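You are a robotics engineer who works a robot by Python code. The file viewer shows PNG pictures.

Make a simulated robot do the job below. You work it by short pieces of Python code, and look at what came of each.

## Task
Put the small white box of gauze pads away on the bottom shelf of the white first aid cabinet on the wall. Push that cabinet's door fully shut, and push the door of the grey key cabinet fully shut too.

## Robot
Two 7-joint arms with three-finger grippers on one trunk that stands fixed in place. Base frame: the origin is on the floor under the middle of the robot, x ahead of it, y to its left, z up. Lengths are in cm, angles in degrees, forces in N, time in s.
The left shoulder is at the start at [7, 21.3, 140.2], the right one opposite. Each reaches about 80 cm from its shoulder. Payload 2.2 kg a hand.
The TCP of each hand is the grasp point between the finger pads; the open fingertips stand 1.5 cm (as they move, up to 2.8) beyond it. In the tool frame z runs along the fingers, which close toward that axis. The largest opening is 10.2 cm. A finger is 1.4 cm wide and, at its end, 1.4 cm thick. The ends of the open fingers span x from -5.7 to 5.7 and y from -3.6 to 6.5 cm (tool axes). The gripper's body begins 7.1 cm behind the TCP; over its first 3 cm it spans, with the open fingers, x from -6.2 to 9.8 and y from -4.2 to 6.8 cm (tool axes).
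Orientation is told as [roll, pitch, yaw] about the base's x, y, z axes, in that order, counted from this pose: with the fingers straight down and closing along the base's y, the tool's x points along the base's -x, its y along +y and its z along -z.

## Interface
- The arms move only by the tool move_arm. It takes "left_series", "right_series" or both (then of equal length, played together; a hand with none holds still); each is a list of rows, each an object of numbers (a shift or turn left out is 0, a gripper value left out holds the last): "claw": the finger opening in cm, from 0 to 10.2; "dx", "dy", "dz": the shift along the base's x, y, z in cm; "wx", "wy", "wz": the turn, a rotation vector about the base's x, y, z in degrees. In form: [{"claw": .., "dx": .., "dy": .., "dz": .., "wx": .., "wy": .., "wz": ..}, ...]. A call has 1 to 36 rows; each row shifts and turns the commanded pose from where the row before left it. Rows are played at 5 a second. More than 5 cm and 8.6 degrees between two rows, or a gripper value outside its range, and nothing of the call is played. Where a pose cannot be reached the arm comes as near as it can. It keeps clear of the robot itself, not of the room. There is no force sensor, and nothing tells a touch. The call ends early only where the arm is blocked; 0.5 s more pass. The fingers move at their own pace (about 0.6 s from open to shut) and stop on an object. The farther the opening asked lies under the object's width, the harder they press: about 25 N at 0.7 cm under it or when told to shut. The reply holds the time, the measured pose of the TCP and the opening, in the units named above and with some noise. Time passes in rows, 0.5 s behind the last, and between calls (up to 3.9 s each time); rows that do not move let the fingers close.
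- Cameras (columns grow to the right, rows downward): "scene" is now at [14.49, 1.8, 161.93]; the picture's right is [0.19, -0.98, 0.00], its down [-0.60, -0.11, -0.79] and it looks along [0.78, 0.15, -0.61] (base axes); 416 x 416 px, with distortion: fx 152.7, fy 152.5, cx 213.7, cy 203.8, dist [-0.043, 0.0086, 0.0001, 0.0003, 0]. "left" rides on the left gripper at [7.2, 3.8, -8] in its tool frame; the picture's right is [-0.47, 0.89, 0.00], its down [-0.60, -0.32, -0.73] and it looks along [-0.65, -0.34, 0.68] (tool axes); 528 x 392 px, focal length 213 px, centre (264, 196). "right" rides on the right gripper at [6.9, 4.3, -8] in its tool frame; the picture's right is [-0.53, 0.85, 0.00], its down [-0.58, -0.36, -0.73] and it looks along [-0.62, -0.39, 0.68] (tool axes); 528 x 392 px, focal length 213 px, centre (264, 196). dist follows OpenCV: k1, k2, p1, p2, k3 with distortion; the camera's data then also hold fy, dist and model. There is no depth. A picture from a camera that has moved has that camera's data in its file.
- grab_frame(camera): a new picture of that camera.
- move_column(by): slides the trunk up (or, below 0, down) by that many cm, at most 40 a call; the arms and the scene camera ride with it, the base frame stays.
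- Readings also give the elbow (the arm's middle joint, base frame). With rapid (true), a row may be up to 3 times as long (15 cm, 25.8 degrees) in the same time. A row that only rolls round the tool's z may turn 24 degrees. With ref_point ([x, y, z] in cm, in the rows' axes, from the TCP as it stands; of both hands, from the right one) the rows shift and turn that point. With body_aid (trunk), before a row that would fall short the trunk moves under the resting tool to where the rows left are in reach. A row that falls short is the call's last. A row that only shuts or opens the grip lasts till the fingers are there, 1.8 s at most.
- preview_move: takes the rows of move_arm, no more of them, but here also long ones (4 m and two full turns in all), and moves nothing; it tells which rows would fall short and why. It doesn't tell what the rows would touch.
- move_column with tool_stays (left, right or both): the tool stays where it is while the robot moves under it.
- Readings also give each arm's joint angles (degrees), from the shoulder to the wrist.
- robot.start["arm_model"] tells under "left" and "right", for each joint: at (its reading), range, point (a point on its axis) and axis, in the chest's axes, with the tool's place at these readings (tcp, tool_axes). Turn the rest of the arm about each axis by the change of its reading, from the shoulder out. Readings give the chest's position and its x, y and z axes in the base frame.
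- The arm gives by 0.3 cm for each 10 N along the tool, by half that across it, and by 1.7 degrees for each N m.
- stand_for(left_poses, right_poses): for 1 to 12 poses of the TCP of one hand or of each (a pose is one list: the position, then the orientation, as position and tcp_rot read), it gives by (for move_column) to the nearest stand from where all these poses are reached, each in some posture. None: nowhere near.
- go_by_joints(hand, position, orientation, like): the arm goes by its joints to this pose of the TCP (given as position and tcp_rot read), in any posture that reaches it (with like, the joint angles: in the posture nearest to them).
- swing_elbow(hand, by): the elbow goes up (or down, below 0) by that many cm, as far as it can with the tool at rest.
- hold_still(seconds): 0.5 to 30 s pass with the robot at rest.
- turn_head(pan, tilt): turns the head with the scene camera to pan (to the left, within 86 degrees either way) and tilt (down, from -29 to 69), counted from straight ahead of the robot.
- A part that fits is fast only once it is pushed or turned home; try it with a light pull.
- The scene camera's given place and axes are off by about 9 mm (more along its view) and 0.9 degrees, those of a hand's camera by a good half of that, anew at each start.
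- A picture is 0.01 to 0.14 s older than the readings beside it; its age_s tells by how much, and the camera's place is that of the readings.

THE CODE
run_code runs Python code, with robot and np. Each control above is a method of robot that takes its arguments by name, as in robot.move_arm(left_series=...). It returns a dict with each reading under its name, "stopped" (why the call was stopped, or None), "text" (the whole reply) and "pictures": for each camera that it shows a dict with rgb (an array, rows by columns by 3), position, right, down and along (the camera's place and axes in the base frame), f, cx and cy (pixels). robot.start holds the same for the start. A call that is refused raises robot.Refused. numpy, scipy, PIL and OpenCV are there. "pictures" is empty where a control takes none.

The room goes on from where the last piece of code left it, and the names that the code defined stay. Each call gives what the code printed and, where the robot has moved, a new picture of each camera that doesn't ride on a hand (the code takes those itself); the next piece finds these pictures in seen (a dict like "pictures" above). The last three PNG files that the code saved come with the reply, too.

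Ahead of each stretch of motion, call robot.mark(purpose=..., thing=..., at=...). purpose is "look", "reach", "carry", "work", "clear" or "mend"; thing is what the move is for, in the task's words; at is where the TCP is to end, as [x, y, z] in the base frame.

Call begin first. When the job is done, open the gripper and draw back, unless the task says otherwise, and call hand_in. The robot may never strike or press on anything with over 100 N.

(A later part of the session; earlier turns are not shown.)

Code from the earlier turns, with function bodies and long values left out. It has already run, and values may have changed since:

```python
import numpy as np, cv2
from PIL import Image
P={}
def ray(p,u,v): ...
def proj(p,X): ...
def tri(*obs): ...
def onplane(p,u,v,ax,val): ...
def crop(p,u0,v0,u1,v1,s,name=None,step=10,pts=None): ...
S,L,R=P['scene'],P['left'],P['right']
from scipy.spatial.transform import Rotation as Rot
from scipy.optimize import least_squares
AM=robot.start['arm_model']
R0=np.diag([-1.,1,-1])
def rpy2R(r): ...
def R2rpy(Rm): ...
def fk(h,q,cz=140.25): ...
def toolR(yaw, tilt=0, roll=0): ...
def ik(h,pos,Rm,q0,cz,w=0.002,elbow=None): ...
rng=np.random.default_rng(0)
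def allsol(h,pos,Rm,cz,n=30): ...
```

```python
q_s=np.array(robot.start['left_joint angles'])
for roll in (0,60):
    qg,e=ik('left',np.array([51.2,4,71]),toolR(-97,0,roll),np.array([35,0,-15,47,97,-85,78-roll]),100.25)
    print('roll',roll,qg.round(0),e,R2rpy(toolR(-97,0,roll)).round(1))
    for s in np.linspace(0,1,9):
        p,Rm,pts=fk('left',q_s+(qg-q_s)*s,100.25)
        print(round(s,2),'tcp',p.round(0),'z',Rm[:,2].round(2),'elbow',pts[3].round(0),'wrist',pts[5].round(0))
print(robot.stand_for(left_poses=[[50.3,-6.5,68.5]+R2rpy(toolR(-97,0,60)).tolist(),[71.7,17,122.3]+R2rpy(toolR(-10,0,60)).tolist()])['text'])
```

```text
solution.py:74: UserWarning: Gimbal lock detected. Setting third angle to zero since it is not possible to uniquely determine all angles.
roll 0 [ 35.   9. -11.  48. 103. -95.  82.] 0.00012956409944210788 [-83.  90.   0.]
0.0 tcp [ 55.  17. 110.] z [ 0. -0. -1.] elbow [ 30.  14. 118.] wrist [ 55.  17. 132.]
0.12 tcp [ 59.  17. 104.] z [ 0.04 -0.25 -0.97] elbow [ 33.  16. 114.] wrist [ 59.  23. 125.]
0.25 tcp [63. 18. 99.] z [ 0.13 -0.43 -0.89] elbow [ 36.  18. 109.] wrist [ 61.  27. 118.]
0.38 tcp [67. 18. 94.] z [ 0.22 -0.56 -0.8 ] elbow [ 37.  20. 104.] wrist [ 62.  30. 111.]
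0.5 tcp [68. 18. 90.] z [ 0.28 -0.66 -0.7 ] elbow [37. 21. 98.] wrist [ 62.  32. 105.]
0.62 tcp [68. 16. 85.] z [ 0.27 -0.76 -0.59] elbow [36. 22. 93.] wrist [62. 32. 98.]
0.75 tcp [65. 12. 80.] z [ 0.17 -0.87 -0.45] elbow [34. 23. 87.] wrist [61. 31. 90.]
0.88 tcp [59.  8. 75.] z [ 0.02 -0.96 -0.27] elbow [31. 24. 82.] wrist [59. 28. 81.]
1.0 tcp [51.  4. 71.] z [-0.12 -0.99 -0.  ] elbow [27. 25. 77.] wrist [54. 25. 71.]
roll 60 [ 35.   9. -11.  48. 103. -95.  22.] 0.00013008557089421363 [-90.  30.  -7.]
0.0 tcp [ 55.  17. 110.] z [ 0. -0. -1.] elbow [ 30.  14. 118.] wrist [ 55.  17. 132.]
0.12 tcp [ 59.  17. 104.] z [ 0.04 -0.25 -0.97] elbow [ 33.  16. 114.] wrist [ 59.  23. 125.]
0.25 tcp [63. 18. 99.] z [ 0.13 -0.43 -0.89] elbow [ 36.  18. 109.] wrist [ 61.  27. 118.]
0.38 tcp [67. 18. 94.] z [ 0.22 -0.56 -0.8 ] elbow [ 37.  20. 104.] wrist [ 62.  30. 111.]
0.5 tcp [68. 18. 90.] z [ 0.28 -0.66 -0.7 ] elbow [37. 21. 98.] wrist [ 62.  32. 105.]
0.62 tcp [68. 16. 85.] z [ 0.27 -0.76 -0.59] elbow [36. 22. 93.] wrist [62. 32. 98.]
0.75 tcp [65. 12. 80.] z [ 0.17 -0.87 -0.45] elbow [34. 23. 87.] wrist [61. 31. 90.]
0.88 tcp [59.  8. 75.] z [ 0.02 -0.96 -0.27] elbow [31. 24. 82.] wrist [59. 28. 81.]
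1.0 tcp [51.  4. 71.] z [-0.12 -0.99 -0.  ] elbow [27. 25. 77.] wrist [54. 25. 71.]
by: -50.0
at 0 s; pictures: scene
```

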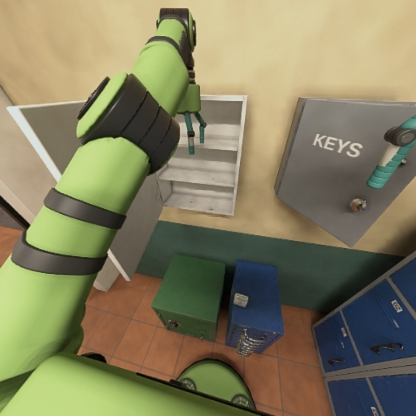

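```python
import warnings; warnings.filterwarnings('ignore')
def rows_between(p0,Ra,p1,Rb,n=None,claw=None,step=4.5,ang=8.0):
    d=np.array(p1,float)-p0; w=Rot.from_matrix(Rb@Ra.T).as_rotvec(degrees=True)
    if n is None: n=int(max(1,np.ceil(np.linalg.norm(d)/step),np.ceil(np.linalg.norm(w)/ang)))
    out=[]
    for i in range(n):
        r=dict(zip(['dx','dy','dz','wx','wy','wz'],[float(x) for x in np.r_[d/n,w/n]]))
        if claw is not None: r['claw']=claw
        out.append(r)
    return out
p0=np.array(robot.start['left_position']);Ra=rpy2R(robot.start['left_tcp_rot'])
for roll in (0,60,-60,120):
    rows=rows_between(p0,Ra,[51.2,4,111],toolR(-97,0,roll))
    r=robot.preview_move(left_series=rows)
    print(roll,len(rows),r)
```

```text
0 15 {'stopped': None, 'text': 'every row is in reach', 'every row is in reach': '', 'pictures': {}}
60 12 {'stopped': None, 'text': 'every row is in reach', 'every row is in reach': '', 'pictures': {}}
-60 20 {'stopped': None, 'text': 'left hand would fall short: row 2, 3, 4, 5, 6, 7, 8, 9, 10, 11, 12, 13, 14, 15, 16, 18 (row 2: joint 3, 6 at its end (1 is at the shoulder); short by 0.9 cm and 4.0 degrees; another posture of the arm reaches the last pose; with body_aid the robot looks for a place from which the rows are in reach)', 'left hand would fall short': 'row 2, 3, 4, 5, 6, 7, 8, 9, 10, 11, 12, 13, 14, 15, 16, 18 (row 2: joint 3, 6 at its end (1 is at the shoulder); short by 0.9 cm and 4.0 degrees; another posture of the arm reaches the last pose; with body_aid the robot looks for a place from which the rows are in reach)', 'pictures': {}}
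120 12 {'stopped': None, 'text': "left hand would fall short: row 2, 3, 4, 5, 6, 7, 8, 9, 10, 11, 12 (row 2: the arm would meet the robot's body; short by 3.5 cm and 8.0 degrees; another posture of the arm reaches the last pose; with body_aid the robot looks for a place from which the rows are in reach)", 'left hand would fall short': "row 2, 3, 4, 5, 6, 7, 8, 9, 10, 11, 12 (row 2: the arm would meet the robot's body; short by 3.5 cm and 8.0 degrees; another posture of the arm reaches the last pose; with body_aid the robot looks for a place from which the rows are in reach)", 'pictures': {}}
at 0 s; pictures: scene
```

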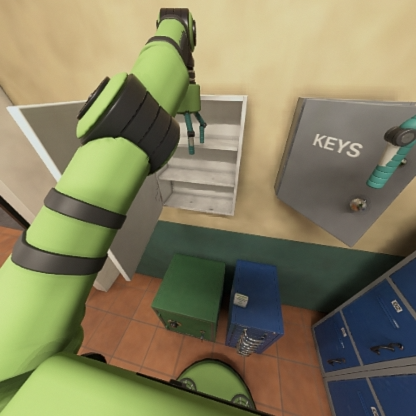

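```python
def simrows(h,q,rows,cz,verbose=True,every=1):
    p,Rm,_=fk(h,q,cz)
    for i,r in enumerate(rows):
        for k in range(2):
            p=p+np.array([r.get(k_,0) for k_ in('dx','dy','dz')])/2
            Rm=Rot.from_rotvec(np.array([r.get(k_,0) for k_ in('wx','wy','wz')])/2,degrees=True).as_matrix()@Rm
            q,e=ik(h,p,Rm,q,cz)
        if verbose and (i%every==0 or i==len(rows)-1):
            pts=fk(h,q,cz)[2]
            print(i,p.round(0),q.round(0),'elbow',pts[3].round(0),'wrist',pts[5].round(0),round(e,2))
    return q
for roll in (0,60):
    cz=100.25
    p0=np.array(robot.start['left_position'])-[0,0,40]
    a=rows_between(p0,Ra,[51.2,4,71],toolR(-97,0,roll))
    b=rows_between([51.2,4,71],toolR(-97,0,roll),[50.3,-6.5,68.5],toolR(-97,0,roll))
    c=rows_between([50.3,-6.5,68.5],toolR(-97,0,roll),[50.3,-6.5,78],toolR(-97,0,roll))
    d=rows_between([50.3,-6.5,78],toolR(-97,0,roll),[58,17,103],toolR(-10,0,roll))
    e=rows_between([58,17,103],toolR(-10,0,roll),[72,15,103],toolR(-10,0,roll))
    print(roll,len(a+b+c+d+e),robot.preview_move(left_series=a+b+c+d+e)['text'])
    simrows('left',q_s,a+b+c+d+e,cz,every=2)
```

```text
0 36 left hand would fall short: row 20, 21, 22, 23, 24, 25, 26, 27, 28, 29, 30, 31, 32, 35, 36 (row 20: joint 2, 3 at its end (1 is at the shoulder); short by 1.1 cm and 0.0 degrees; another posture of the arm reaches the last pose; with body_aid the robot looks for a place from which the rows are in reach)
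0 [ 54.  16. 108.] [ 130.  -17.  126.   35. -125. -115.   -6.] elbow [ 31.  14. 118.] wrist [ 56.  18. 129.] 0.0
2 [ 54.  14. 102.] [ 126.  -17.  132.   41. -122. -115.    2.] elbow [ 32.  15. 116.] wrist [ 59.  20. 123.] 0.0
4 [54. 13. 97.] [ 122.  -16.  136.   47. -117. -114.    8.] elbow [ 33.  15. 114.] wrist [ 60.  22. 115.] 0.0
6 [53. 11. 92.] [ 116.  -14.  141.   52. -111. -112.   14.] elbow [ 35.  16. 111.] wrist [ 61.  23. 107.] 0.0
8 [53.  9. 87.] [ 110.  -12.  145.   56. -104. -110.   18.] elbow [ 36.  17. 108.] wrist [61. 25. 98.] 0.0
10 [52.  7. 81.] [ 101.  -10.  147.   57.  -94. -110.   22.] elbow [ 37.  17. 103.] wrist [59. 26. 89.] 0.0
12 [52.  6. 76.] [  90.  -10.  147.   54.  -81. -111.   27.] elbow [37. 18. 98.] wrist [57. 26. 80.] 0.0
14 [51.  4. 71.] [  77.   -9.  147.   48.  -66. -111.   34.] elbow [36. 18. 91.] wrist [54. 25. 71.] 0.0
16 [51. -3. 69.] [  74.  -16.  147.   45.  -61. -105.   36.] elbow [35. 15. 90.] wrist [53. 18. 69.] 0.0
18 [50. -7. 72.] [  79.  -22.  147.   53.  -58. -104.   35.] elbow [35. 11. 92.] wrist [53. 15. 72.] 0.0
20 [50. -7. 78.] [  87.  -23.  147.   58.  -58. -109.   39.] elbow [35. 11. 97.] wrist [55. 15. 77.] 1.88
22 [52. -2. 82.] [  98.  -23.  147.   80.  -52. -113.   35.] elbow [ 35.  11. 102.] wrist [51. 21. 81.] 3.51
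24 [53.  2. 87.] [ 108.  -23.  147.   97.  -46. -113.   34.] elbow [ 35.  11. 107.] wrist [47. 25. 86.] 4.2
26 [55.  6. 92.] [ 118.  -23.  147.  111.  -40. -110.   37.] elbow [ 33.  11. 112.] wrist [43. 27. 91.] 4.59
28 [56. 10. 96.] [ 128.  -23.  147.  120.  -34. -102.   41.] elbow [ 31.  11. 116.] wrist [40. 28. 96.] 5.12
30 [ 57.  15. 101.] [138. -23. 147. 124. -29. -90.  44.] elbow [ 28.  11. 120.] wrist [ 38.  28. 101.] 5.96
32 [ 62.  16. 103.] [138. -23. 147. 115. -25. -76.  48.] elbow [ 28.  11. 120.] wrist [ 42.  28. 103.] 6.41
34 [ 69.  15. 103.] [131. -23. 147.  96. -21. -62.  51.] elbow [ 30.  11. 117.] wrist [ 50.  25. 103.] 5.18
35 [ 72.  15. 103.] [127. -23. 147.  86. -18. -54.  52.] elbow [ 31.  11. 115.] wrist [ 53.  23. 103.] 3.99
60 33 left hand would fall short: row 17, 18, 19, 20, 21, 22, 23, 24, 25, 26, 27, 28, 29, 32, 33 (row 17: joint 2, 3 at its end (1 is at the shoulder); short by 1.5 cm and 0.0 degrees; another posture of the arm reaches the last pose; with body_aid the robot looks for a place from which the rows are in reach)
0 [ 54.  16. 107.] [ 131.  -21.  121.   45. -119. -112.  -15.] elbow [ 30.  12. 118.] wrist [ 55.  18. 128.] 0.0
2 [ 54.  14. 101.] [ 130.  -23.  129.   61. -113. -107.  -18.] elbow [ 30.  11. 117.] wrist [ 56.  22. 120.] 0.0
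4 [53. 11. 94.] [ 125.  -22.  135.   70. -105. -104.  -22.] elbow [ 32.  12. 115.] wrist [ 57.  24. 111.] 0.0
6 [53.  9. 87.] [ 118.  -17.  142.   75.  -98. -102.  -27.] elbow [ 34.  14. 112.] wrist [ 56.  26. 100.] 0.0
8 [52.  7. 81.] [ 105.  -13.  147.   72.  -88. -105.  -31.] elbow [ 36.  16. 106.] wrist [56. 27. 89.] 0.0
10 [52.  5. 74.] [  87.  -11.  147.   59.  -74. -110.  -29.] elbow [37. 17. 97.] wrist [55. 26. 77.] 0.0
12 [51.  0. 70.] [  76.  -12.  147.   47.  -63. -108.  -25.] elbow [35. 16. 91.] wrist [54. 22. 70.] 0.0
14 [50. -7. 68.] [  72.  -18.  147.   41.  -59. -101.  -23.] elbow [34. 13. 89.] wrist [53. 15. 68.] 0.0
16 [50. -7. 75.] [  84.  -23.  147.   57.  -58. -107.  -24.] elbow [35. 11. 95.] wrist [54. 15. 74.] 0.72
18 [51. -4. 80.] [  93.  -23.  147.   69.  -55. -111.  -24.] elbow [35. 11. 99.] wrist [53. 18. 79.] 2.81
20 [52. -0. 85.] [ 103.  -23.  147.   89.  -49. -113.  -26.] elbow [ 35.  11. 104.] wrist [49. 23. 84.] 3.89
22 [54.  4. 89.] [ 113.  -23.  147.  105.  -43. -112.  -25.] elbow [ 34.  11. 109.] wrist [45. 26. 89.] 4.36
24 [55.  8. 94.] [ 123.  -23.  147.  116.  -37. -107.  -21.] elbow [ 32.  11. 114.] wrist [41. 28. 93.] 4.78
26 [57. 13. 98.] [133. -23. 147. 123. -31. -97. -18.] elbow [ 29.  11. 118.] wrist [39. 28. 98.] 5.46
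28 [ 58.  17. 103.] [142. -23. 147. 125. -27. -82. -15.] elbow [ 26.  11. 121.] wrist [ 38.  28. 103.] 6.45
30 [ 65.  16. 103.] [135. -23. 147. 106. -23. -70. -10.] elbow [ 29.  11. 118.] wrist [ 46.  27. 103.] 5.94
32 [ 72.  15. 103.] [127. -23. 147.  86. -18. -54.  -8.] elbow [ 31.  11. 115.] wrist [ 53.  23. 103.] 3.95
at 0 s; pictures: scene
```

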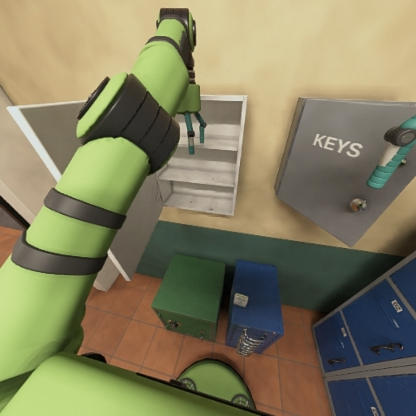

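```python
def show(r):
    print({k:r.get(k) for k in ['stopped','clock','left_position','left_tcp_rot','left_finger_gap','left_joint angles','left_elbow','right_position','right_tcp_rot','right_finger_gap','right_joint angles','right_elbow','chest position']})
def grab(cs=('scene','left','right')):
    global last
    out={}
    for c in cs:
        last=robot.grab_frame(camera=c); out[c]=last['pictures'][c]
    return out
def save(p,name,s=2):
    im=Image.fromarray(p['rgb']); im.resize((int(im.width*s),int(im.height*s)),Image.LANCZOS).save(name)
robot.mark(purpose='reach',thing='small white box of gauze pads',at=[50.3,-6.5,69])
r=robot.move_column(by=-40)
P1a=grab()
r=robot.move_column(by=-10); show(r)
P1=grab()
save(P1['scene'],'a.png',3);save(P1['left'],'b.png');save(P1['right'],'c.png')
```

```text
{'stopped': None, 'clock': 7.5, 'left_position': [54.76, 16.91, 100.45], 'left_tcp_rot': [0.1, -0.1, 0.1], 'left_finger_gap': 10.01, 'left_joint angles': [130.9, -18.1, 118.7, 32.3, -122.7, -115.2, -11.7], 'left_elbow': [30.24, 14.31, 108.47], 'right_position': [29.56, -18.65, 106.18], 'right_tcp_rot': [0.0, 0.0, 0.0], 'right_finger_gap': 9.95, 'right_joint angles': [160.9, 40.2, -107.3, 94.6, -33.0, 115.2, -120.6], 'right_elbow': [15.73, -38.96, 113.73], 'chest position': [-0.14, 0.1, 90.3]}
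at 7 s; pictures: scene, a.png, b.png, c.png
```

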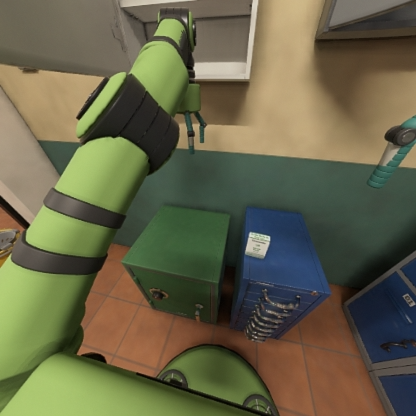

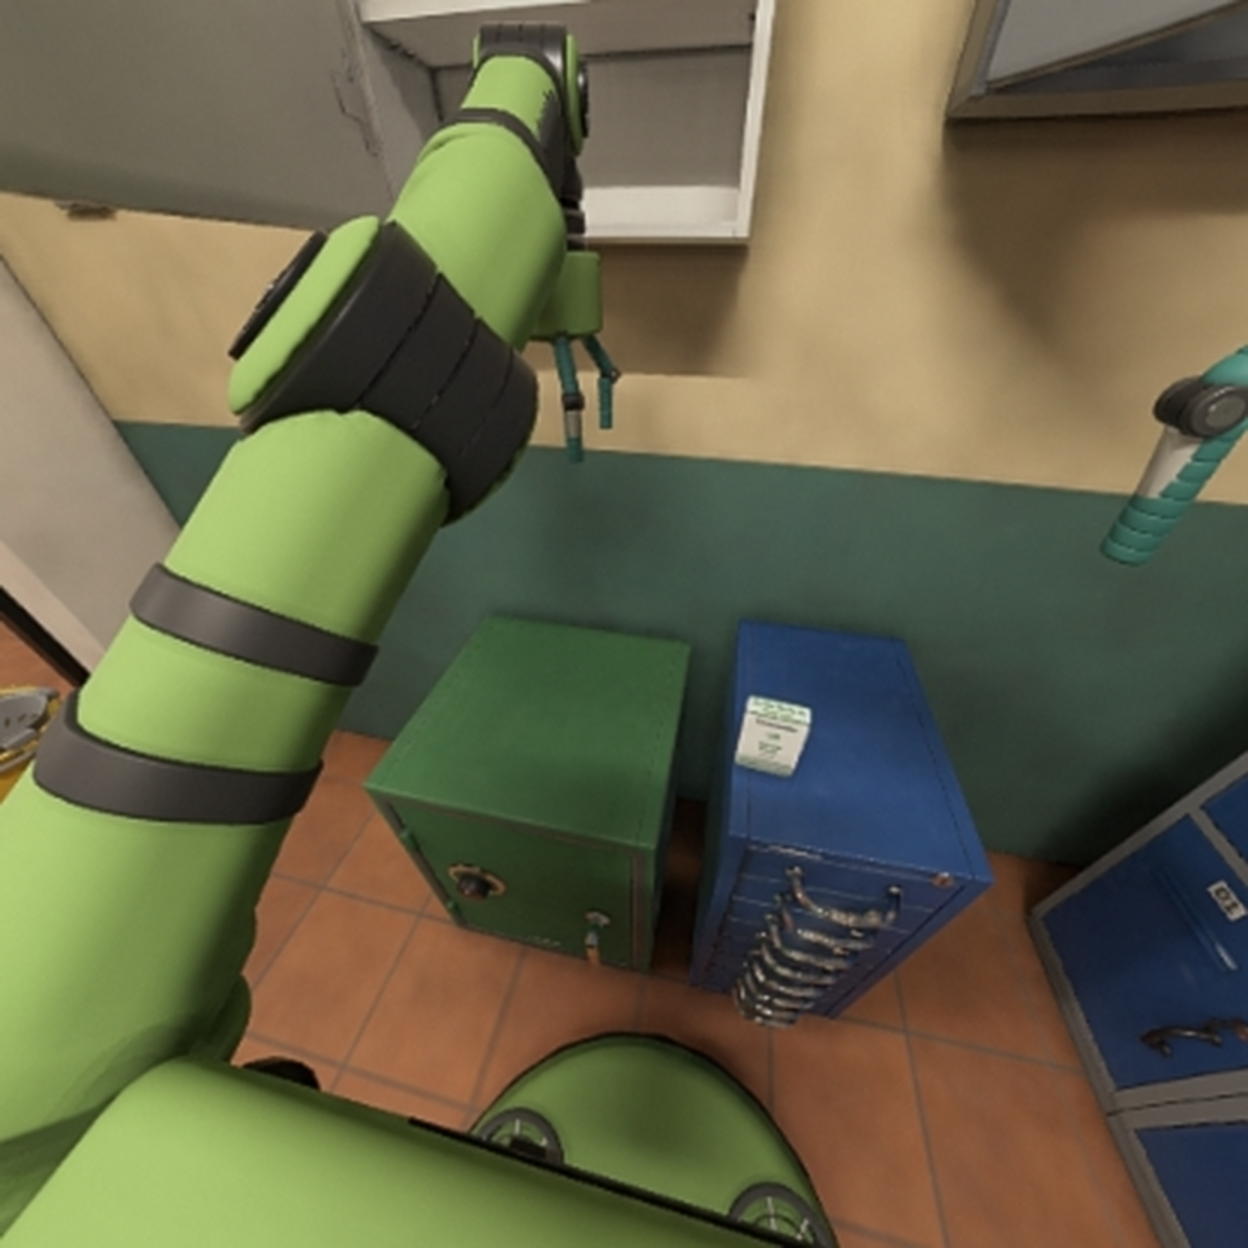

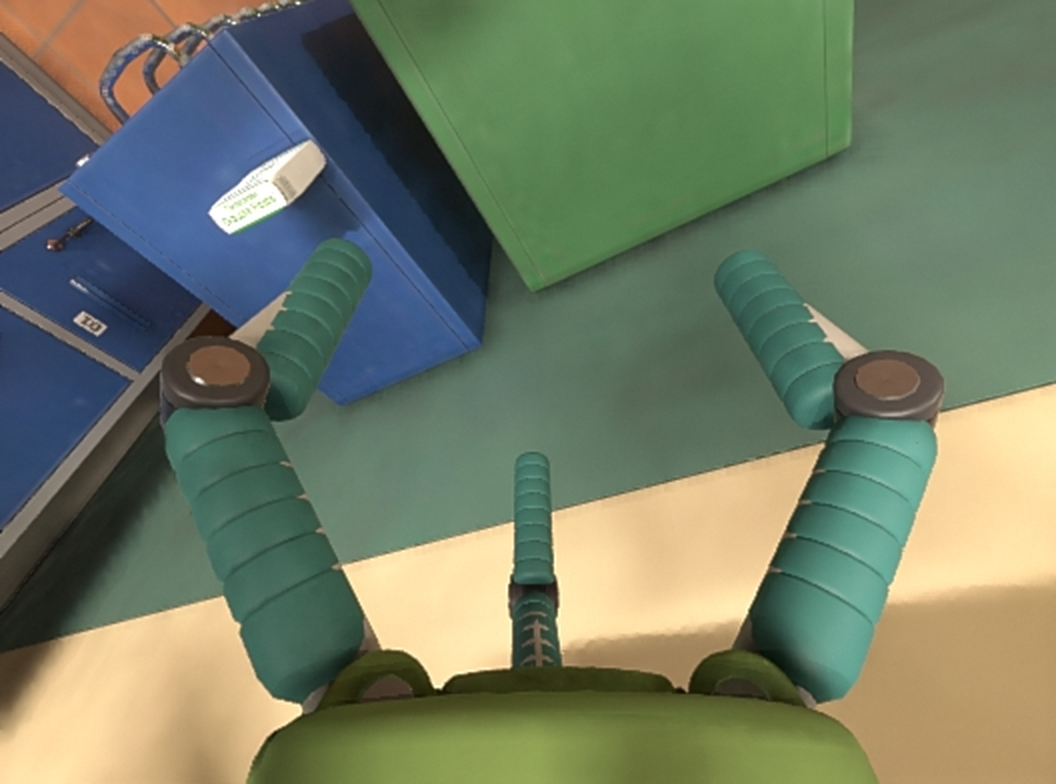

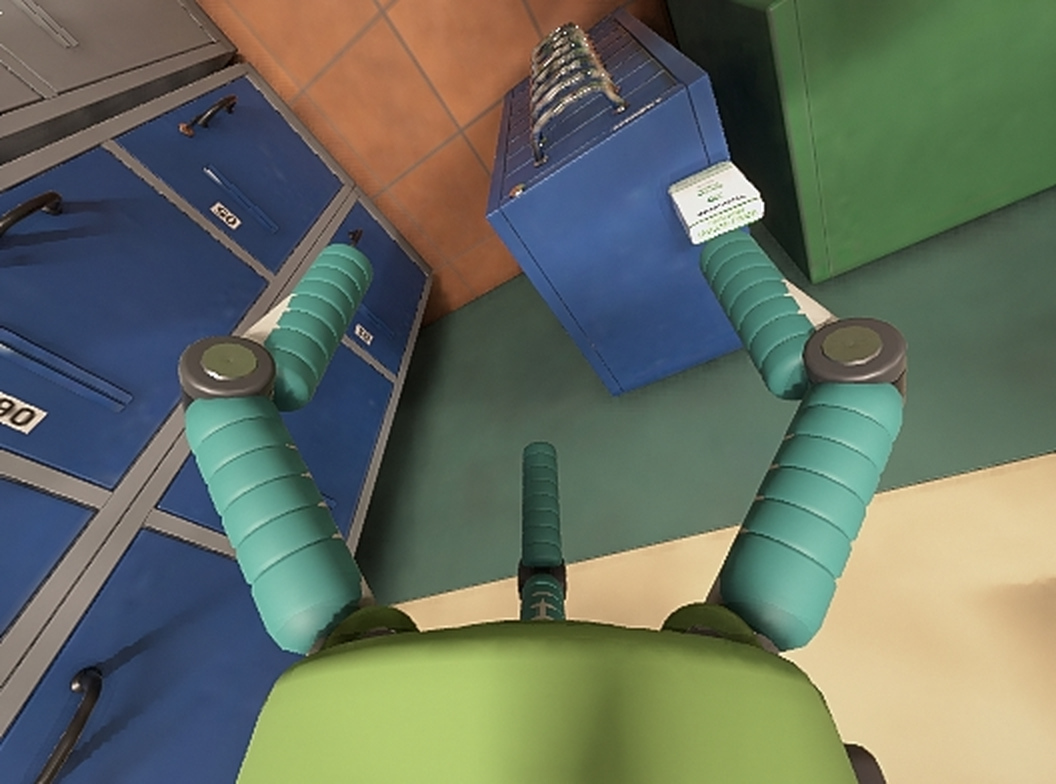

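```python
S1,L1,R1=P1['scene'],P1['left'],P1['right']
for p in (S1,L1,R1): print(p['position'],p['along'])
crop(S1,235,222,280,267,18,'a.png',step=5)
crop(L1,95,60,175,125,12,'b.png',step=5)
crop(R1,325,70,390,130,14,'c.png',step=5)
```

```text
[ 14.47   1.78 111.97] [ 0.7768  0.1474 -0.6122]
[ 47.4   20.76 108.47] [ 0.6478 -0.3402 -0.6816]
[ 22.62 -14.44 114.19] [ 0.6193 -0.3898 -0.6816]
at 7 s; pictures: a.png, b.png, c.png
```

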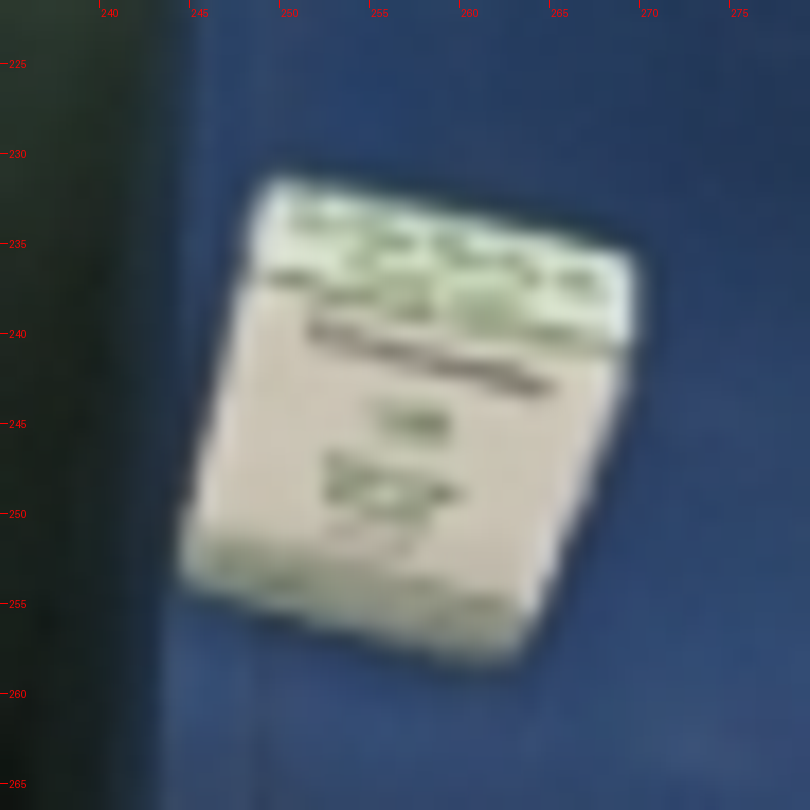

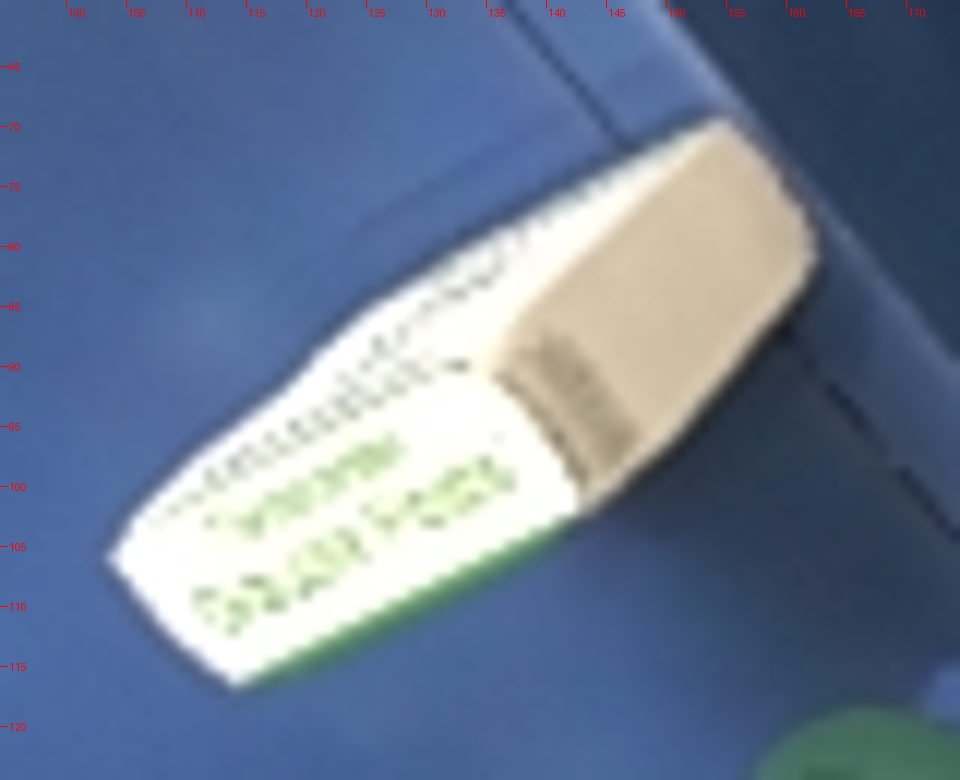

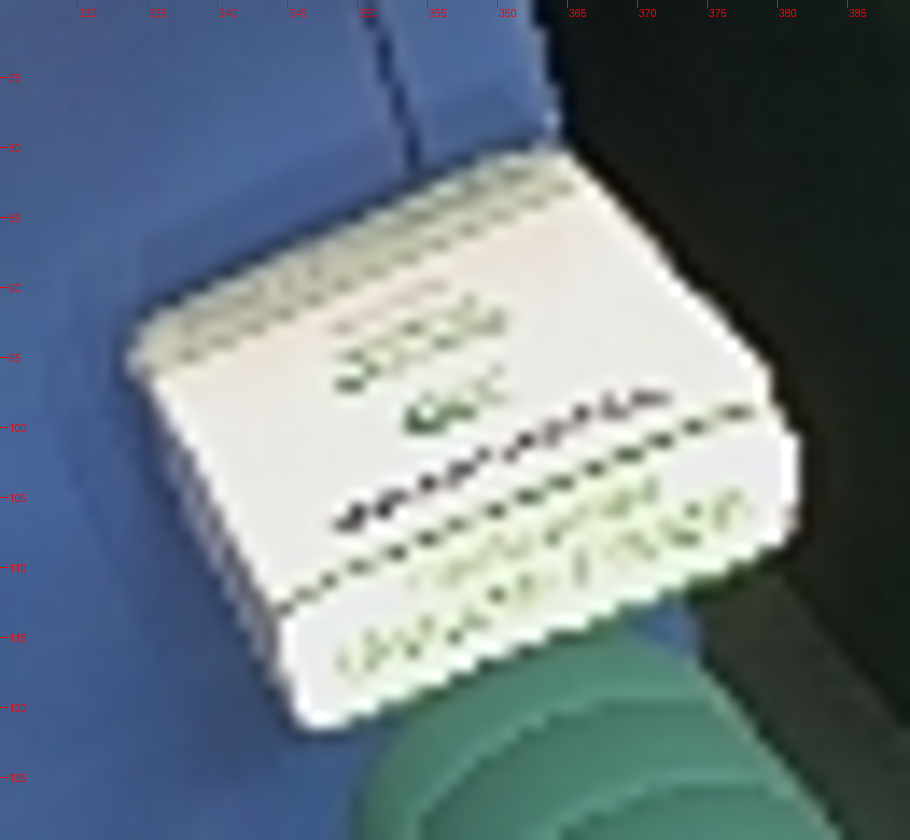

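```python
print('top back right',tri((S1,270,235.5),(L1,114,117),(R1,346,122)))
print('top back left',tri((S1,249,231),(L1,143.5,102),(R1,382.5,108)))
print('top front right',tri((S1,269.5,241.3),(L1,103.3,106),(R1,344,113)))
print('top front left',tri((S1,248,236.5),(L1,135,89.5),(R1,379,98)))
print('bottom front left',tri((S1,244.3,254),(L1,154.7,69),(R1,363,79)))
print('bottom front right',tri((S1,263,258.7),(R1,333.5,93.5)))
print('blue front right',tri((S1,330.3,293.5),(L1,29,93.5),(R1,243,108)))
print('blue back right',tri((S1,301.5,213),(L1,171,202),(R1,307.5,198)))
print('blue back left',tri((S1,246.5,206.5),(L1,240.5,173)))
print('green back right',tri((S1,229.7,214.5),(L1,268,146),(R1,407,141)))
print('green front right',tri((S1,218,282.5),(R1,383,4.5)))
save(P1a['scene'],'a.png',3)
crop(S1,100,0,270,100,6,'b.png')
crop(S1,300,0,416,60,8,'c.png')
```

```text
top back right (array([ 51.1 , -11.2 ,  72.09]), [[1.9, 0.9], [1.1, -0.8], [2.7, 0.3]])
top back left (array([51.7 , -4.15, 72.36]), [[1.8, 0.7], [1.2, -0.6], [2.9, -0.3]])
top front right (array([ 48.92, -10.97,  71.93]), [[2.3, 0.4], [1.4, -1.5], [2.6, -0.0]])
top front left (array([49.72, -4.08, 71.7 ]), [[2.3, 0.9], [1.5, -0.8], [3.6, -0.4]])
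bottom front left (array([49.49, -4.09, 61.92]), [[2.1, 0.8], [1.2, -0.9], [2.9, -0.3]])
bottom front right (array([ 50.6 , -11.  ,  58.89]), [[0.4, 0.9], [1.2, 0.8]])
blue front right (array([ 40.34, -31.33,  61.57]), [[3.0, 0.0], [1.4, -1.7], [1.5, -0.4]])
blue back right (array([ 80.47, -31.86,  60.89]), [[0.3, -0.4], [0.2, -0.5], [-0.1, -0.2]])
blue back left (array([79.88, -3.79, 61.53]), [[0.5, -0.5], [0.4, -1.2]])
green back right (array([80.73,  4.73, 53.24]), [[0.4, 0.1], [0.3, -0.1], [0.6, -0.1]])
green front right (array([41.84,  5.11, 51.13]), [[0.4, 1.2], [1.7, 1.2]])
at 7 s; pictures: a.png, b.png, c.png
```

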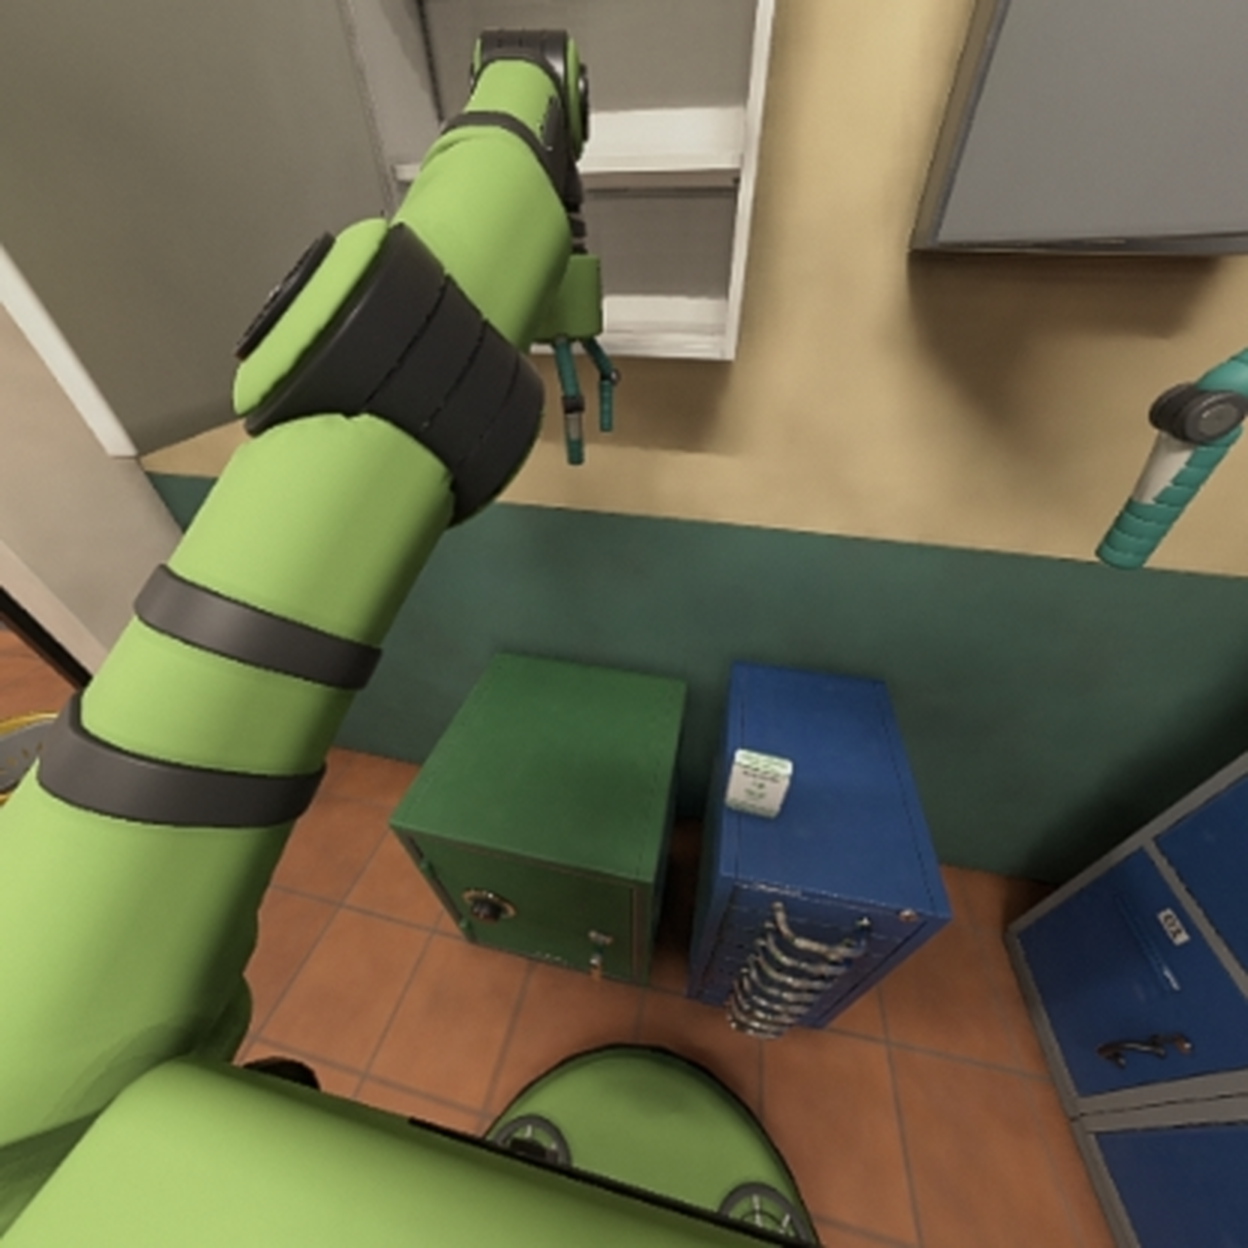

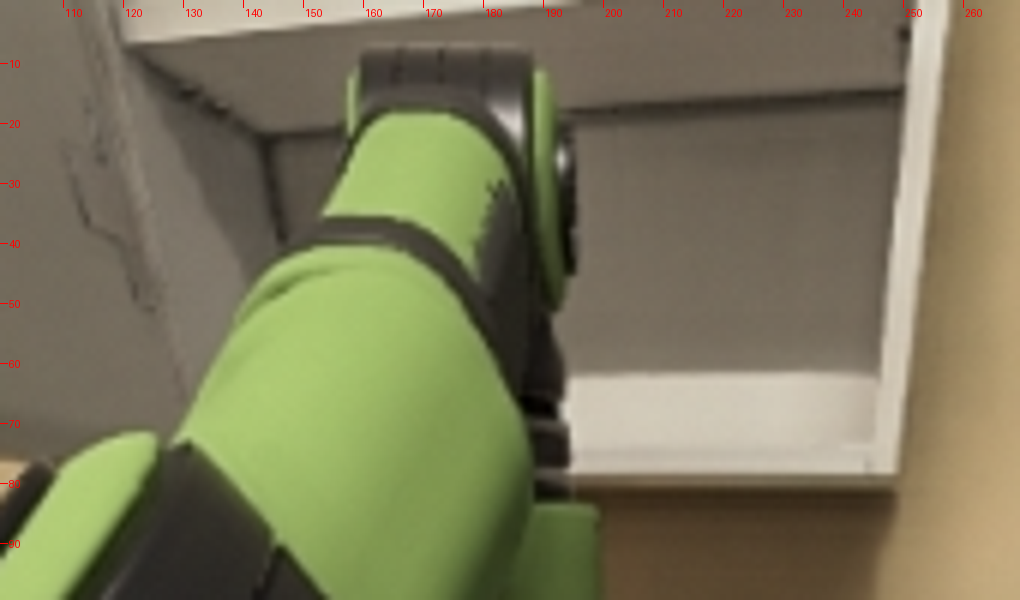

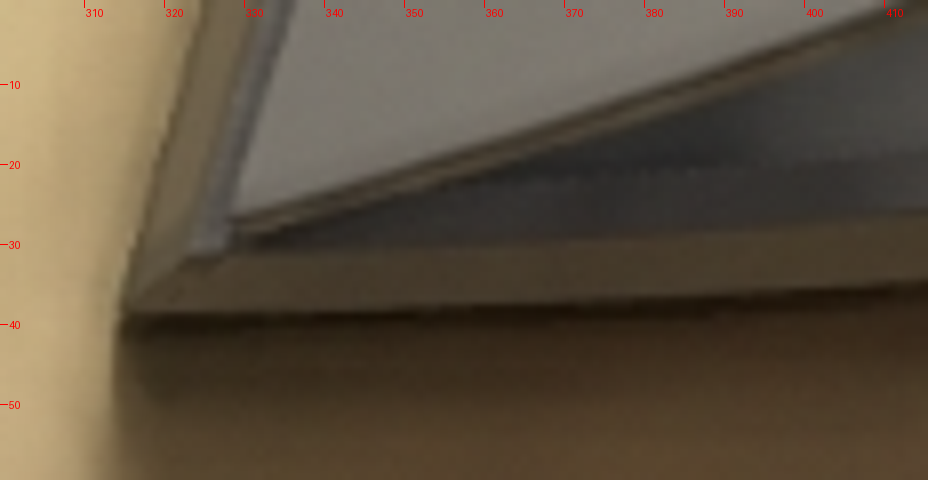

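```python
Sa,La,Ra_=P1a['scene'],P1a['left'],P1a['right']
crop(Sa,0,40,150,180,7,'a.png')
crop(Sa,180,30,340,135,7,'b.png')
crop(Sa,120,205,330,320,5,'c.png')
```

```text
at 7 s; pictures: a.png, b.png, c.png
```

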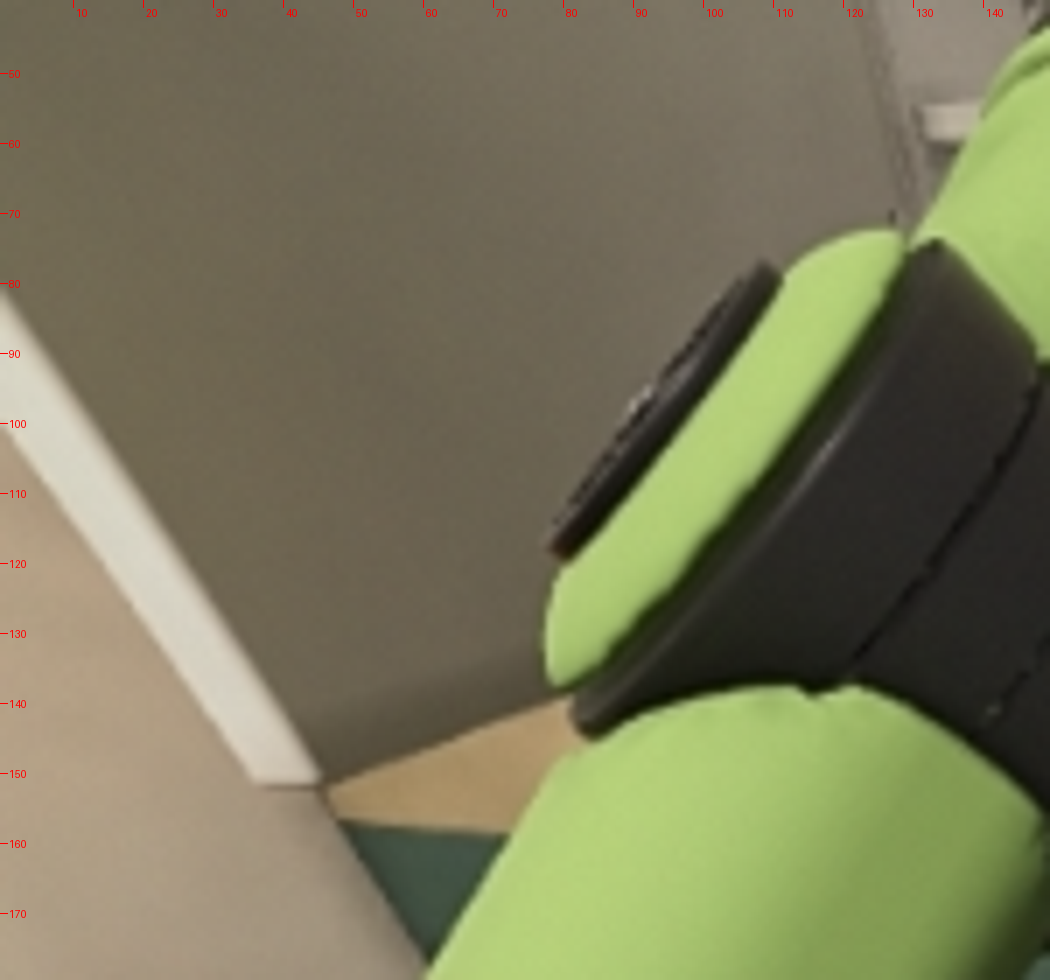

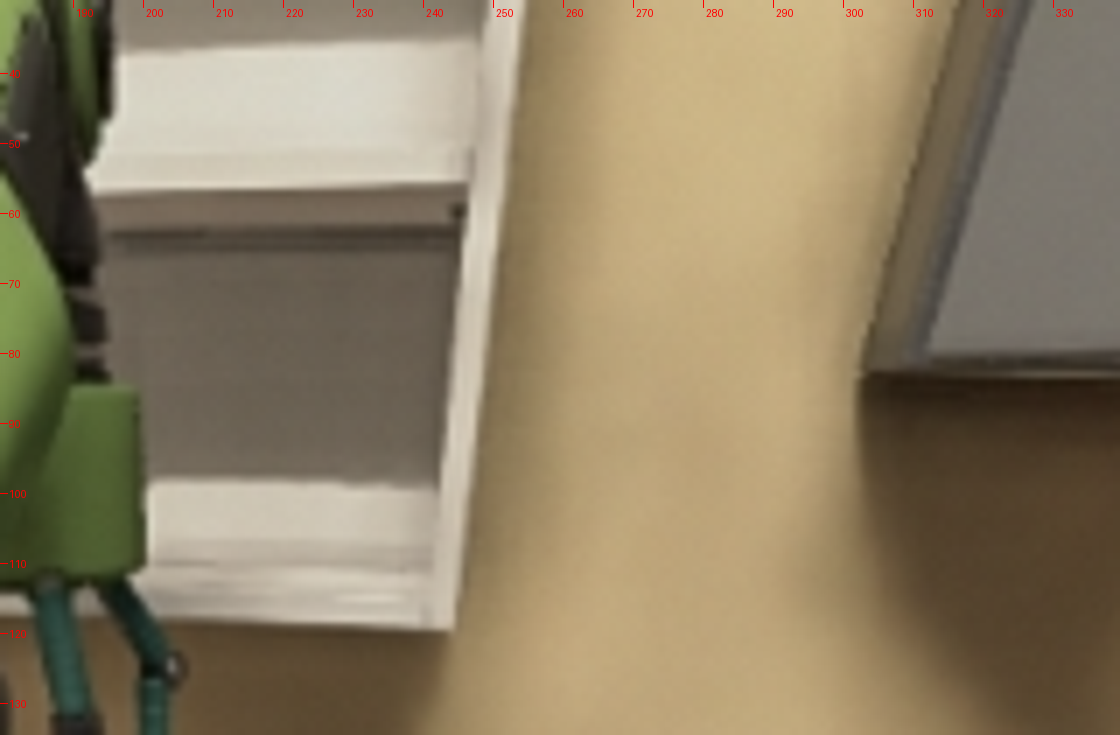

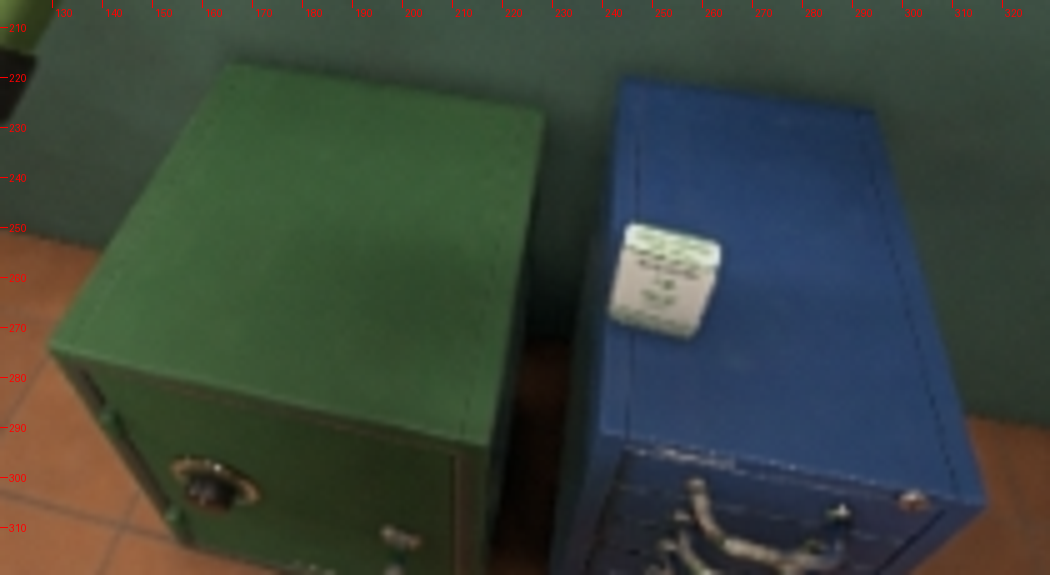

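```python
for pp in (P,P1a,P1):
    for c in pp: pp[c]['cam']=c
OBS={
'blueBL':[(S,236,258.5),(L,248,98.5),(R,346,99.5),(S1,246.5,206.5),(L1,240.5,173),(Sa,243.7,220)],
'blueBR':[(S,275.7,265.5),(L,199.7,126),(R,294,128.5),(S1,301.5,213),(L1,171,202),(R1,307.5,198),(Sa,294.5,226.5)],
'blueFR':[(S,283,333.5),(L,128.5,40),(R,251.2,53.3),(S1,330.3,293.5),(L1,29,93.5),(R1,243,108),(Sa,316.5,305)],
'greenBR':[(S,224.5,262.5),(L,264,83.5),(R,359,84),(S1,229.7,214.5),(L1,268,146),(R1,407,141),(Sa,228.3,227)],
'greenBL':[(S,174.5,253),(L,358.5,30),(R,463.5,27),(S1,163.5,205),(L1,425,73.5),(Sa,165,217)],
'greenFR':[(S1,218,282.5),(R1,383,4.5),(Sa,217.3,293.5)],
'boxTBR':[(S,248,296),(L,183.8,46.3),(R,311,56.3),(S1,270,235.5),(L1,114,117),(R1,346,122),(Sa,263.7,253)],
'boxTBL':[(S,235,292),(L,202,36.5),(R,329.5,46.5),(S1,249,231),(L1,143.5,102),(R1,382.5,108),(Sa,245,249)],
'boxTFR':[(S1,269.5,241.3),(L1,103.3,106),(R1,344,113),(L,179.5,38)],
'boxTFL':[(S1,248,236.5),(L1,135,89.5),(R1,379,98)],
'boxBFL':[(S1,244.3,254),(L1,154.7,69),(R1,363,79),(Sa,241.5,268)],
'boxBFR':[(S1,263,258.7),(R1,333.5,93.5),(Sa,258,272.5),(S,244.5,307.5)],
'cabBR':[(S,233,215.3),(L,231.5,134),(R,409,133),(Sa,244.3,119.5),(S1,249,78.3)],
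'spot1':[(S,210.7,209),(L,277,119.5),(R,462,116)],
'spot2':[(S,190.8,201.5),(L,333.5,109.5),(R,520.5,104)],
'sh1spot':[(S,212.5,178.3),(L,286.5,175.5),(R,508,163)],
'sh1LFbot':[(S,158,179),(L,448,87.5),(Sa,131.5,59.5),(S1,120,7.3)],
'sh1RFbot':[(S,233.5,186.5),(L,232.5,179.5),(Sa,246.3,55.5)],
'wdoorBin':[(S,129.7,280),(Sa,45.3,151.5)],
'wdoorBout':[(S,125.5,280.5),(Sa,36,151.5)],
'kdoorBfree':[(S,350.5,246.5),(L,21.5,165.5),(R,251,167.5)],
'kdoorBhinge':[(S,276.5,196.5),(L,175.5,201.5),(R,356.5,193.5),(Sa,312,80.5),(S1,328,26.5)],
'kbodyBBL':[(S,273.5,187),(L,201.5,219),(Sa,302.5,83),(S1,314.5,38.5)],
'kbodyBFL':[(L,183,207),(S1,323.3,31.5)],
'kknob':[(S,357,204.5),(R,273.5,211)],
}
CAMS=['scene','left','right']
def corr(p,m=None):
    m=MOUNT[p['cam']] if m is None else m
    B=np.array([p['right'],p['down'],p['along']]).T
    B2=B@Rot.from_rotvec(m[3:],degrees=True).as_matrix()
    q=dict(p); q['position']=np.array(p['position'])+B@m[:3]; q['right'],q['down'],q['along']=B2.T
    return q
def bundle(OBS,extra=None,sig=0.6):
    global MOUNT,PT
    names=list(OBS); X0=np.concatenate([tri(*OBS[n])[0] for n in names])
    def f(x):
        M={c:x[6*i:6*i+6] for i,c in enumerate(CAMS)}; pts=dict(zip(names,x[18:].reshape(-1,3))); res=[]
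        cache={}
        for n in names:
            for p,u,v in OBS[n]:
                if id(p) not in cache: cache[id(p)]=corr(p,M[p['cam']])
                res+=list((proj(cache[id(p)],pts[n])[0]-[u+.5,v+.5])/sig)
        res+=list(M['scene']/np.array([.5,.5,.8,.55,.55,.55]))
        for c in CAMS[1:]: res+=list(M[c]/np.array([.3,.3,.4,.35,.35,.35]))
        if extra: res+=extra(pts)
        return np.array(res)
    s=least_squares(f,np.r_[np.zeros(18),X0],loss='soft_l1')
    MOUNT={c:s.x[6*i:6*i+6] for i,c in enumerate(CAMS)}; PT=dict(zip(names,s.x[18:].reshape(-1,3)))
    for c in CAMS: print(c,MOUNT[c].round(2))
    for n in names: print(n,PT[n].round(2),'maxerr',np.abs([proj(corr(p),PT[n])[0]-[u+.5,v+.5] for p,u,v in OBS[n]]).max().round(1))
def ex(p):
    return [(p['blueBL'][2]-p['blueBR'][2])/.1,(p['blueBL'][2]-p['blueFR'][2])/.1,(p['greenBR'][2]-p['greenBL'][2])/.1,(p['greenBR'][2]-p['greenFR'][2])/.1,(p['spot1'][2]-p['spot2'][2])/.1,(p['kdoorBfree'][2]-p['kdoorBhinge'][2])/.1,(p['sh1LFbot'][2]-p['sh1RFbot'][2])/.1]
bundle(OBS,ex)
```

```text
scene [ 0.54  0.59 -0.74  0.44 -0.26 -0.82]
left [ 0.01 -0.07  0.21 -0.09 -0.04  0.37]
right [ 0.24  0.13 -0.31 -0.08 -0.16 -0.12]
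blueBL [80.21 -3.99 61.34] maxerr 1.1
blueBR [ 80.45 -31.84  61.33] maxerr 1.0
blueFR [ 40.53 -31.72  61.35] maxerr 0.8
greenBR [80.55  4.52 53.64] maxerr 1.3
greenBL [80.48 46.21 53.64] maxerr 1.0
greenFR [40.84  4.23 53.64] maxerr 0.3
boxTBR [ 51.3  -11.43  71.87] maxerr 0.4
boxTBL [51.93 -4.36 72.08] maxerr 0.9
boxTFR [ 49.08 -11.21  71.75] maxerr 0.7
boxTFL [49.9  -4.36 71.42] maxerr 0.8
boxBFL [49.73 -4.37 61.51] maxerr 0.5
boxBFR [ 49.25 -11.2   61.33] maxerr 0.2
cabBR [ 67.35   2.09 114.64] maxerr 0.7
spot1 [ 68.44  13.03 115.67] maxerr 0.2
spot2 [ 71.99  24.17 115.68] maxerr 0.3
sh1spot [ 71.04  12.81 130.69] maxerr 0.4
sh1LFbot [ 68.07  36.81 129.5 ] maxerr 0.4
sh1RFbot [ 68.28   3.38 129.54] maxerr 0.3
wdoorBin [ 30.56  30.48 114.71] maxerr 0.1
wdoorBout [ 30.1   31.61 114.79] maxerr 0.1
kdoorBfree [ 48.73 -34.13 124.83] maxerr 0.6
kdoorBhinge [ 71.15 -15.18 124.85] maxerr 0.9
kbodyBBL [ 79.89 -14.97 124.53] maxerr 0.5
kbodyBFL [ 73.71 -15.23 124.63] maxerr 0.5
kknob [ 50.27 -29.27 139.02] maxerr 0.2
at 7 s; pictures: none, as the robot has not moved
```

```python
YAW=-95.4; Rg=toolR(YAW,0,60)
G=np.array([49.9,-7.0,68.2]); PRE=G-Rg[:,2]*10+[0,0,1.0]
print(PRE)
q_now=np.array(last['left_joint angles']); cz=90.3
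for el in ([27,26,66],[27,32,70],[26,20,66]):
    qg,e=ik('left',PRE,Rg,np.array([40,5,-15,60,97,-90,20]),cz,w=0.0005,elbow=np.array(el))
    print(qg.round(0),e)
    for s in np.linspace(0,1,9):
        p,Rm,pts=fk('left',q_now+(qg-q_now)*s,cz)
        print(round(s,2),'tcp',p.round(0),'z',Rm[:,2].round(2),'elbow',pts[3].round(0),'wrist',pts[5].round(0))
```

```text
[50.84108313  2.95561965 69.2       ]
Traceback (most recent call last):
  File "code15", line 5, in <module>
    q_now=np.array(last['left_joint angles']); cz=90.3
                   ~~~~^^^^^^^^^^^^^^^^^^^^^
KeyError: 'left_joint angles'
at 7 s; pictures: none, as the robot has not moved
```

```python
q_now=np.array(r['left_joint angles']); cz=90.3
for el in ([27,26,66],[27,32,70],[26,20,66]):
    qg,e=ik('left',PRE,Rg,np.array([40,5,-15,60,97,-90,20]),cz,w=0.0005,elbow=np.array(el))
    print(qg.round(0),e)
    for s in np.linspace(0,1,9):
        p,Rm,pts=fk('left',q_now+(qg-q_now)*s,cz)
        print(round(s,2),'tcp',p.round(0),'z',Rm[:,2].round(2),'elbow',pts[3].round(0),'wrist',pts[5].round(0))
```

```text
[ 32.  10.  -9.  71. 103. -90.  41.] 0.0007693335950390288
0.0 tcp [ 55.  17. 100.] z [ 0.  0. -1.] elbow [ 30.  14. 109.] wrist [ 55.  17. 122.]
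0.12 tcp [59. 18. 93.] z [ 0.04 -0.27 -0.96] elbow [ 34.  16. 104.] wrist [ 59.  24. 114.]
0.25 tcp [64. 20. 88.] z [ 0.18 -0.45 -0.88] elbow [36. 18. 99.] wrist [ 60.  30. 107.]
0.38 tcp [67. 23. 84.] z [ 0.35 -0.53 -0.77] elbow [37. 20. 93.] wrist [ 60.  34. 101.]
0.5 tcp [70. 24. 82.] z [ 0.48 -0.58 -0.66] elbow [37. 21. 87.] wrist [59. 36. 96.]
0.62 tcp [70. 22. 79.] z [ 0.52 -0.66 -0.54] elbow [36. 23. 81.] wrist [59. 36. 91.]
0.75 tcp [67. 17. 76.] z [ 0.43 -0.8  -0.41] elbow [34. 24. 76.] wrist [58. 34. 85.]
0.88 tcp [61.  9. 72.] z [ 0.2  -0.95 -0.25] elbow [30. 25. 71.] wrist [57. 30. 78.]
1.0 tcp [51.  3. 69.] z [-0.09 -1.   -0.  ] elbow [25. 26. 66.] wrist [53. 24. 69.]
[ 38.  25. -35.  71. 128. -75.  34.] 0.0006186899362840745
0.0 tcp [ 55.  17. 100.] z [ 0.  0. -1.] elbow [ 30.  14. 109.] wrist [ 55.  17. 122.]
0.12 tcp [60. 20. 95.] z [ 0.13 -0.27 -0.95] elbow [ 33.  17. 105.] wrist [ 58.  26. 115.]
0.25 tcp [66. 25. 92.] z [ 0.35 -0.4  -0.85] elbow [ 36.  20. 100.] wrist [ 58.  33. 110.]
0.38 tcp [70. 29. 91.] z [ 0.57 -0.42 -0.71] elbow [37. 23. 95.] wrist [ 58.  38. 106.]
0.5 tcp [72. 30. 91.] z [ 0.71 -0.45 -0.55] elbow [37. 25. 89.] wrist [ 57.  39. 103.]
0.62 tcp [72. 26. 89.] z [ 0.7  -0.57 -0.43] elbow [36. 27. 84.] wrist [58. 38. 98.]
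0.75 tcp [69. 17. 84.] z [ 0.51 -0.78 -0.36] elbow [34. 29. 79.] wrist [58. 34. 92.]
0.88 tcp [62.  9. 76.] z [ 0.19 -0.95 -0.25] elbow [31. 31. 74.] wrist [57. 29. 82.]
1.0 tcp [51.  3. 69.] z [-0.09 -1.   -0.  ] elbow [26. 32. 70.] wrist [53. 24. 69.]
[  32.   -3.   11.   71.   85. -105.   42.] 0.00024917354732999263
0.0 tcp [ 55.  17. 100.] z [ 0.  0. -1.] elbow [ 30.  14. 109.] wrist [ 55.  17. 122.]
0.12 tcp [58. 16. 93.] z [-0.02 -0.27 -0.96] elbow [ 34.  15. 104.] wrist [ 59.  22. 113.]
0.25 tcp [62. 17. 86.] z [ 0.04 -0.47 -0.88] elbow [36. 16. 99.] wrist [ 61.  27. 105.]
0.38 tcp [65. 17. 81.] z [ 0.16 -0.6  -0.78] elbow [37. 17. 93.] wrist [61. 30. 98.]
0.5 tcp [66. 18. 78.] z [ 0.27 -0.69 -0.67] elbow [37. 18. 87.] wrist [61. 32. 92.]
0.62 tcp [66. 16. 75.] z [ 0.32 -0.77 -0.55] elbow [36. 19. 81.] wrist [59. 33. 87.]
0.75 tcp [64. 13. 72.] z [ 0.28 -0.87 -0.41] elbow [33. 19. 76.] wrist [58. 31. 81.]
0.88 tcp [59.  8. 70.] z [ 0.13 -0.96 -0.24] elbow [30. 20. 71.] wrist [56. 29. 75.]
1.0 tcp [51.  3. 69.] z [-0.09 -1.   -0.  ] elbow [25. 20. 66.] wrist [53. 24. 69.]
at 7 s; pictures: none, as the robot has not moved
```

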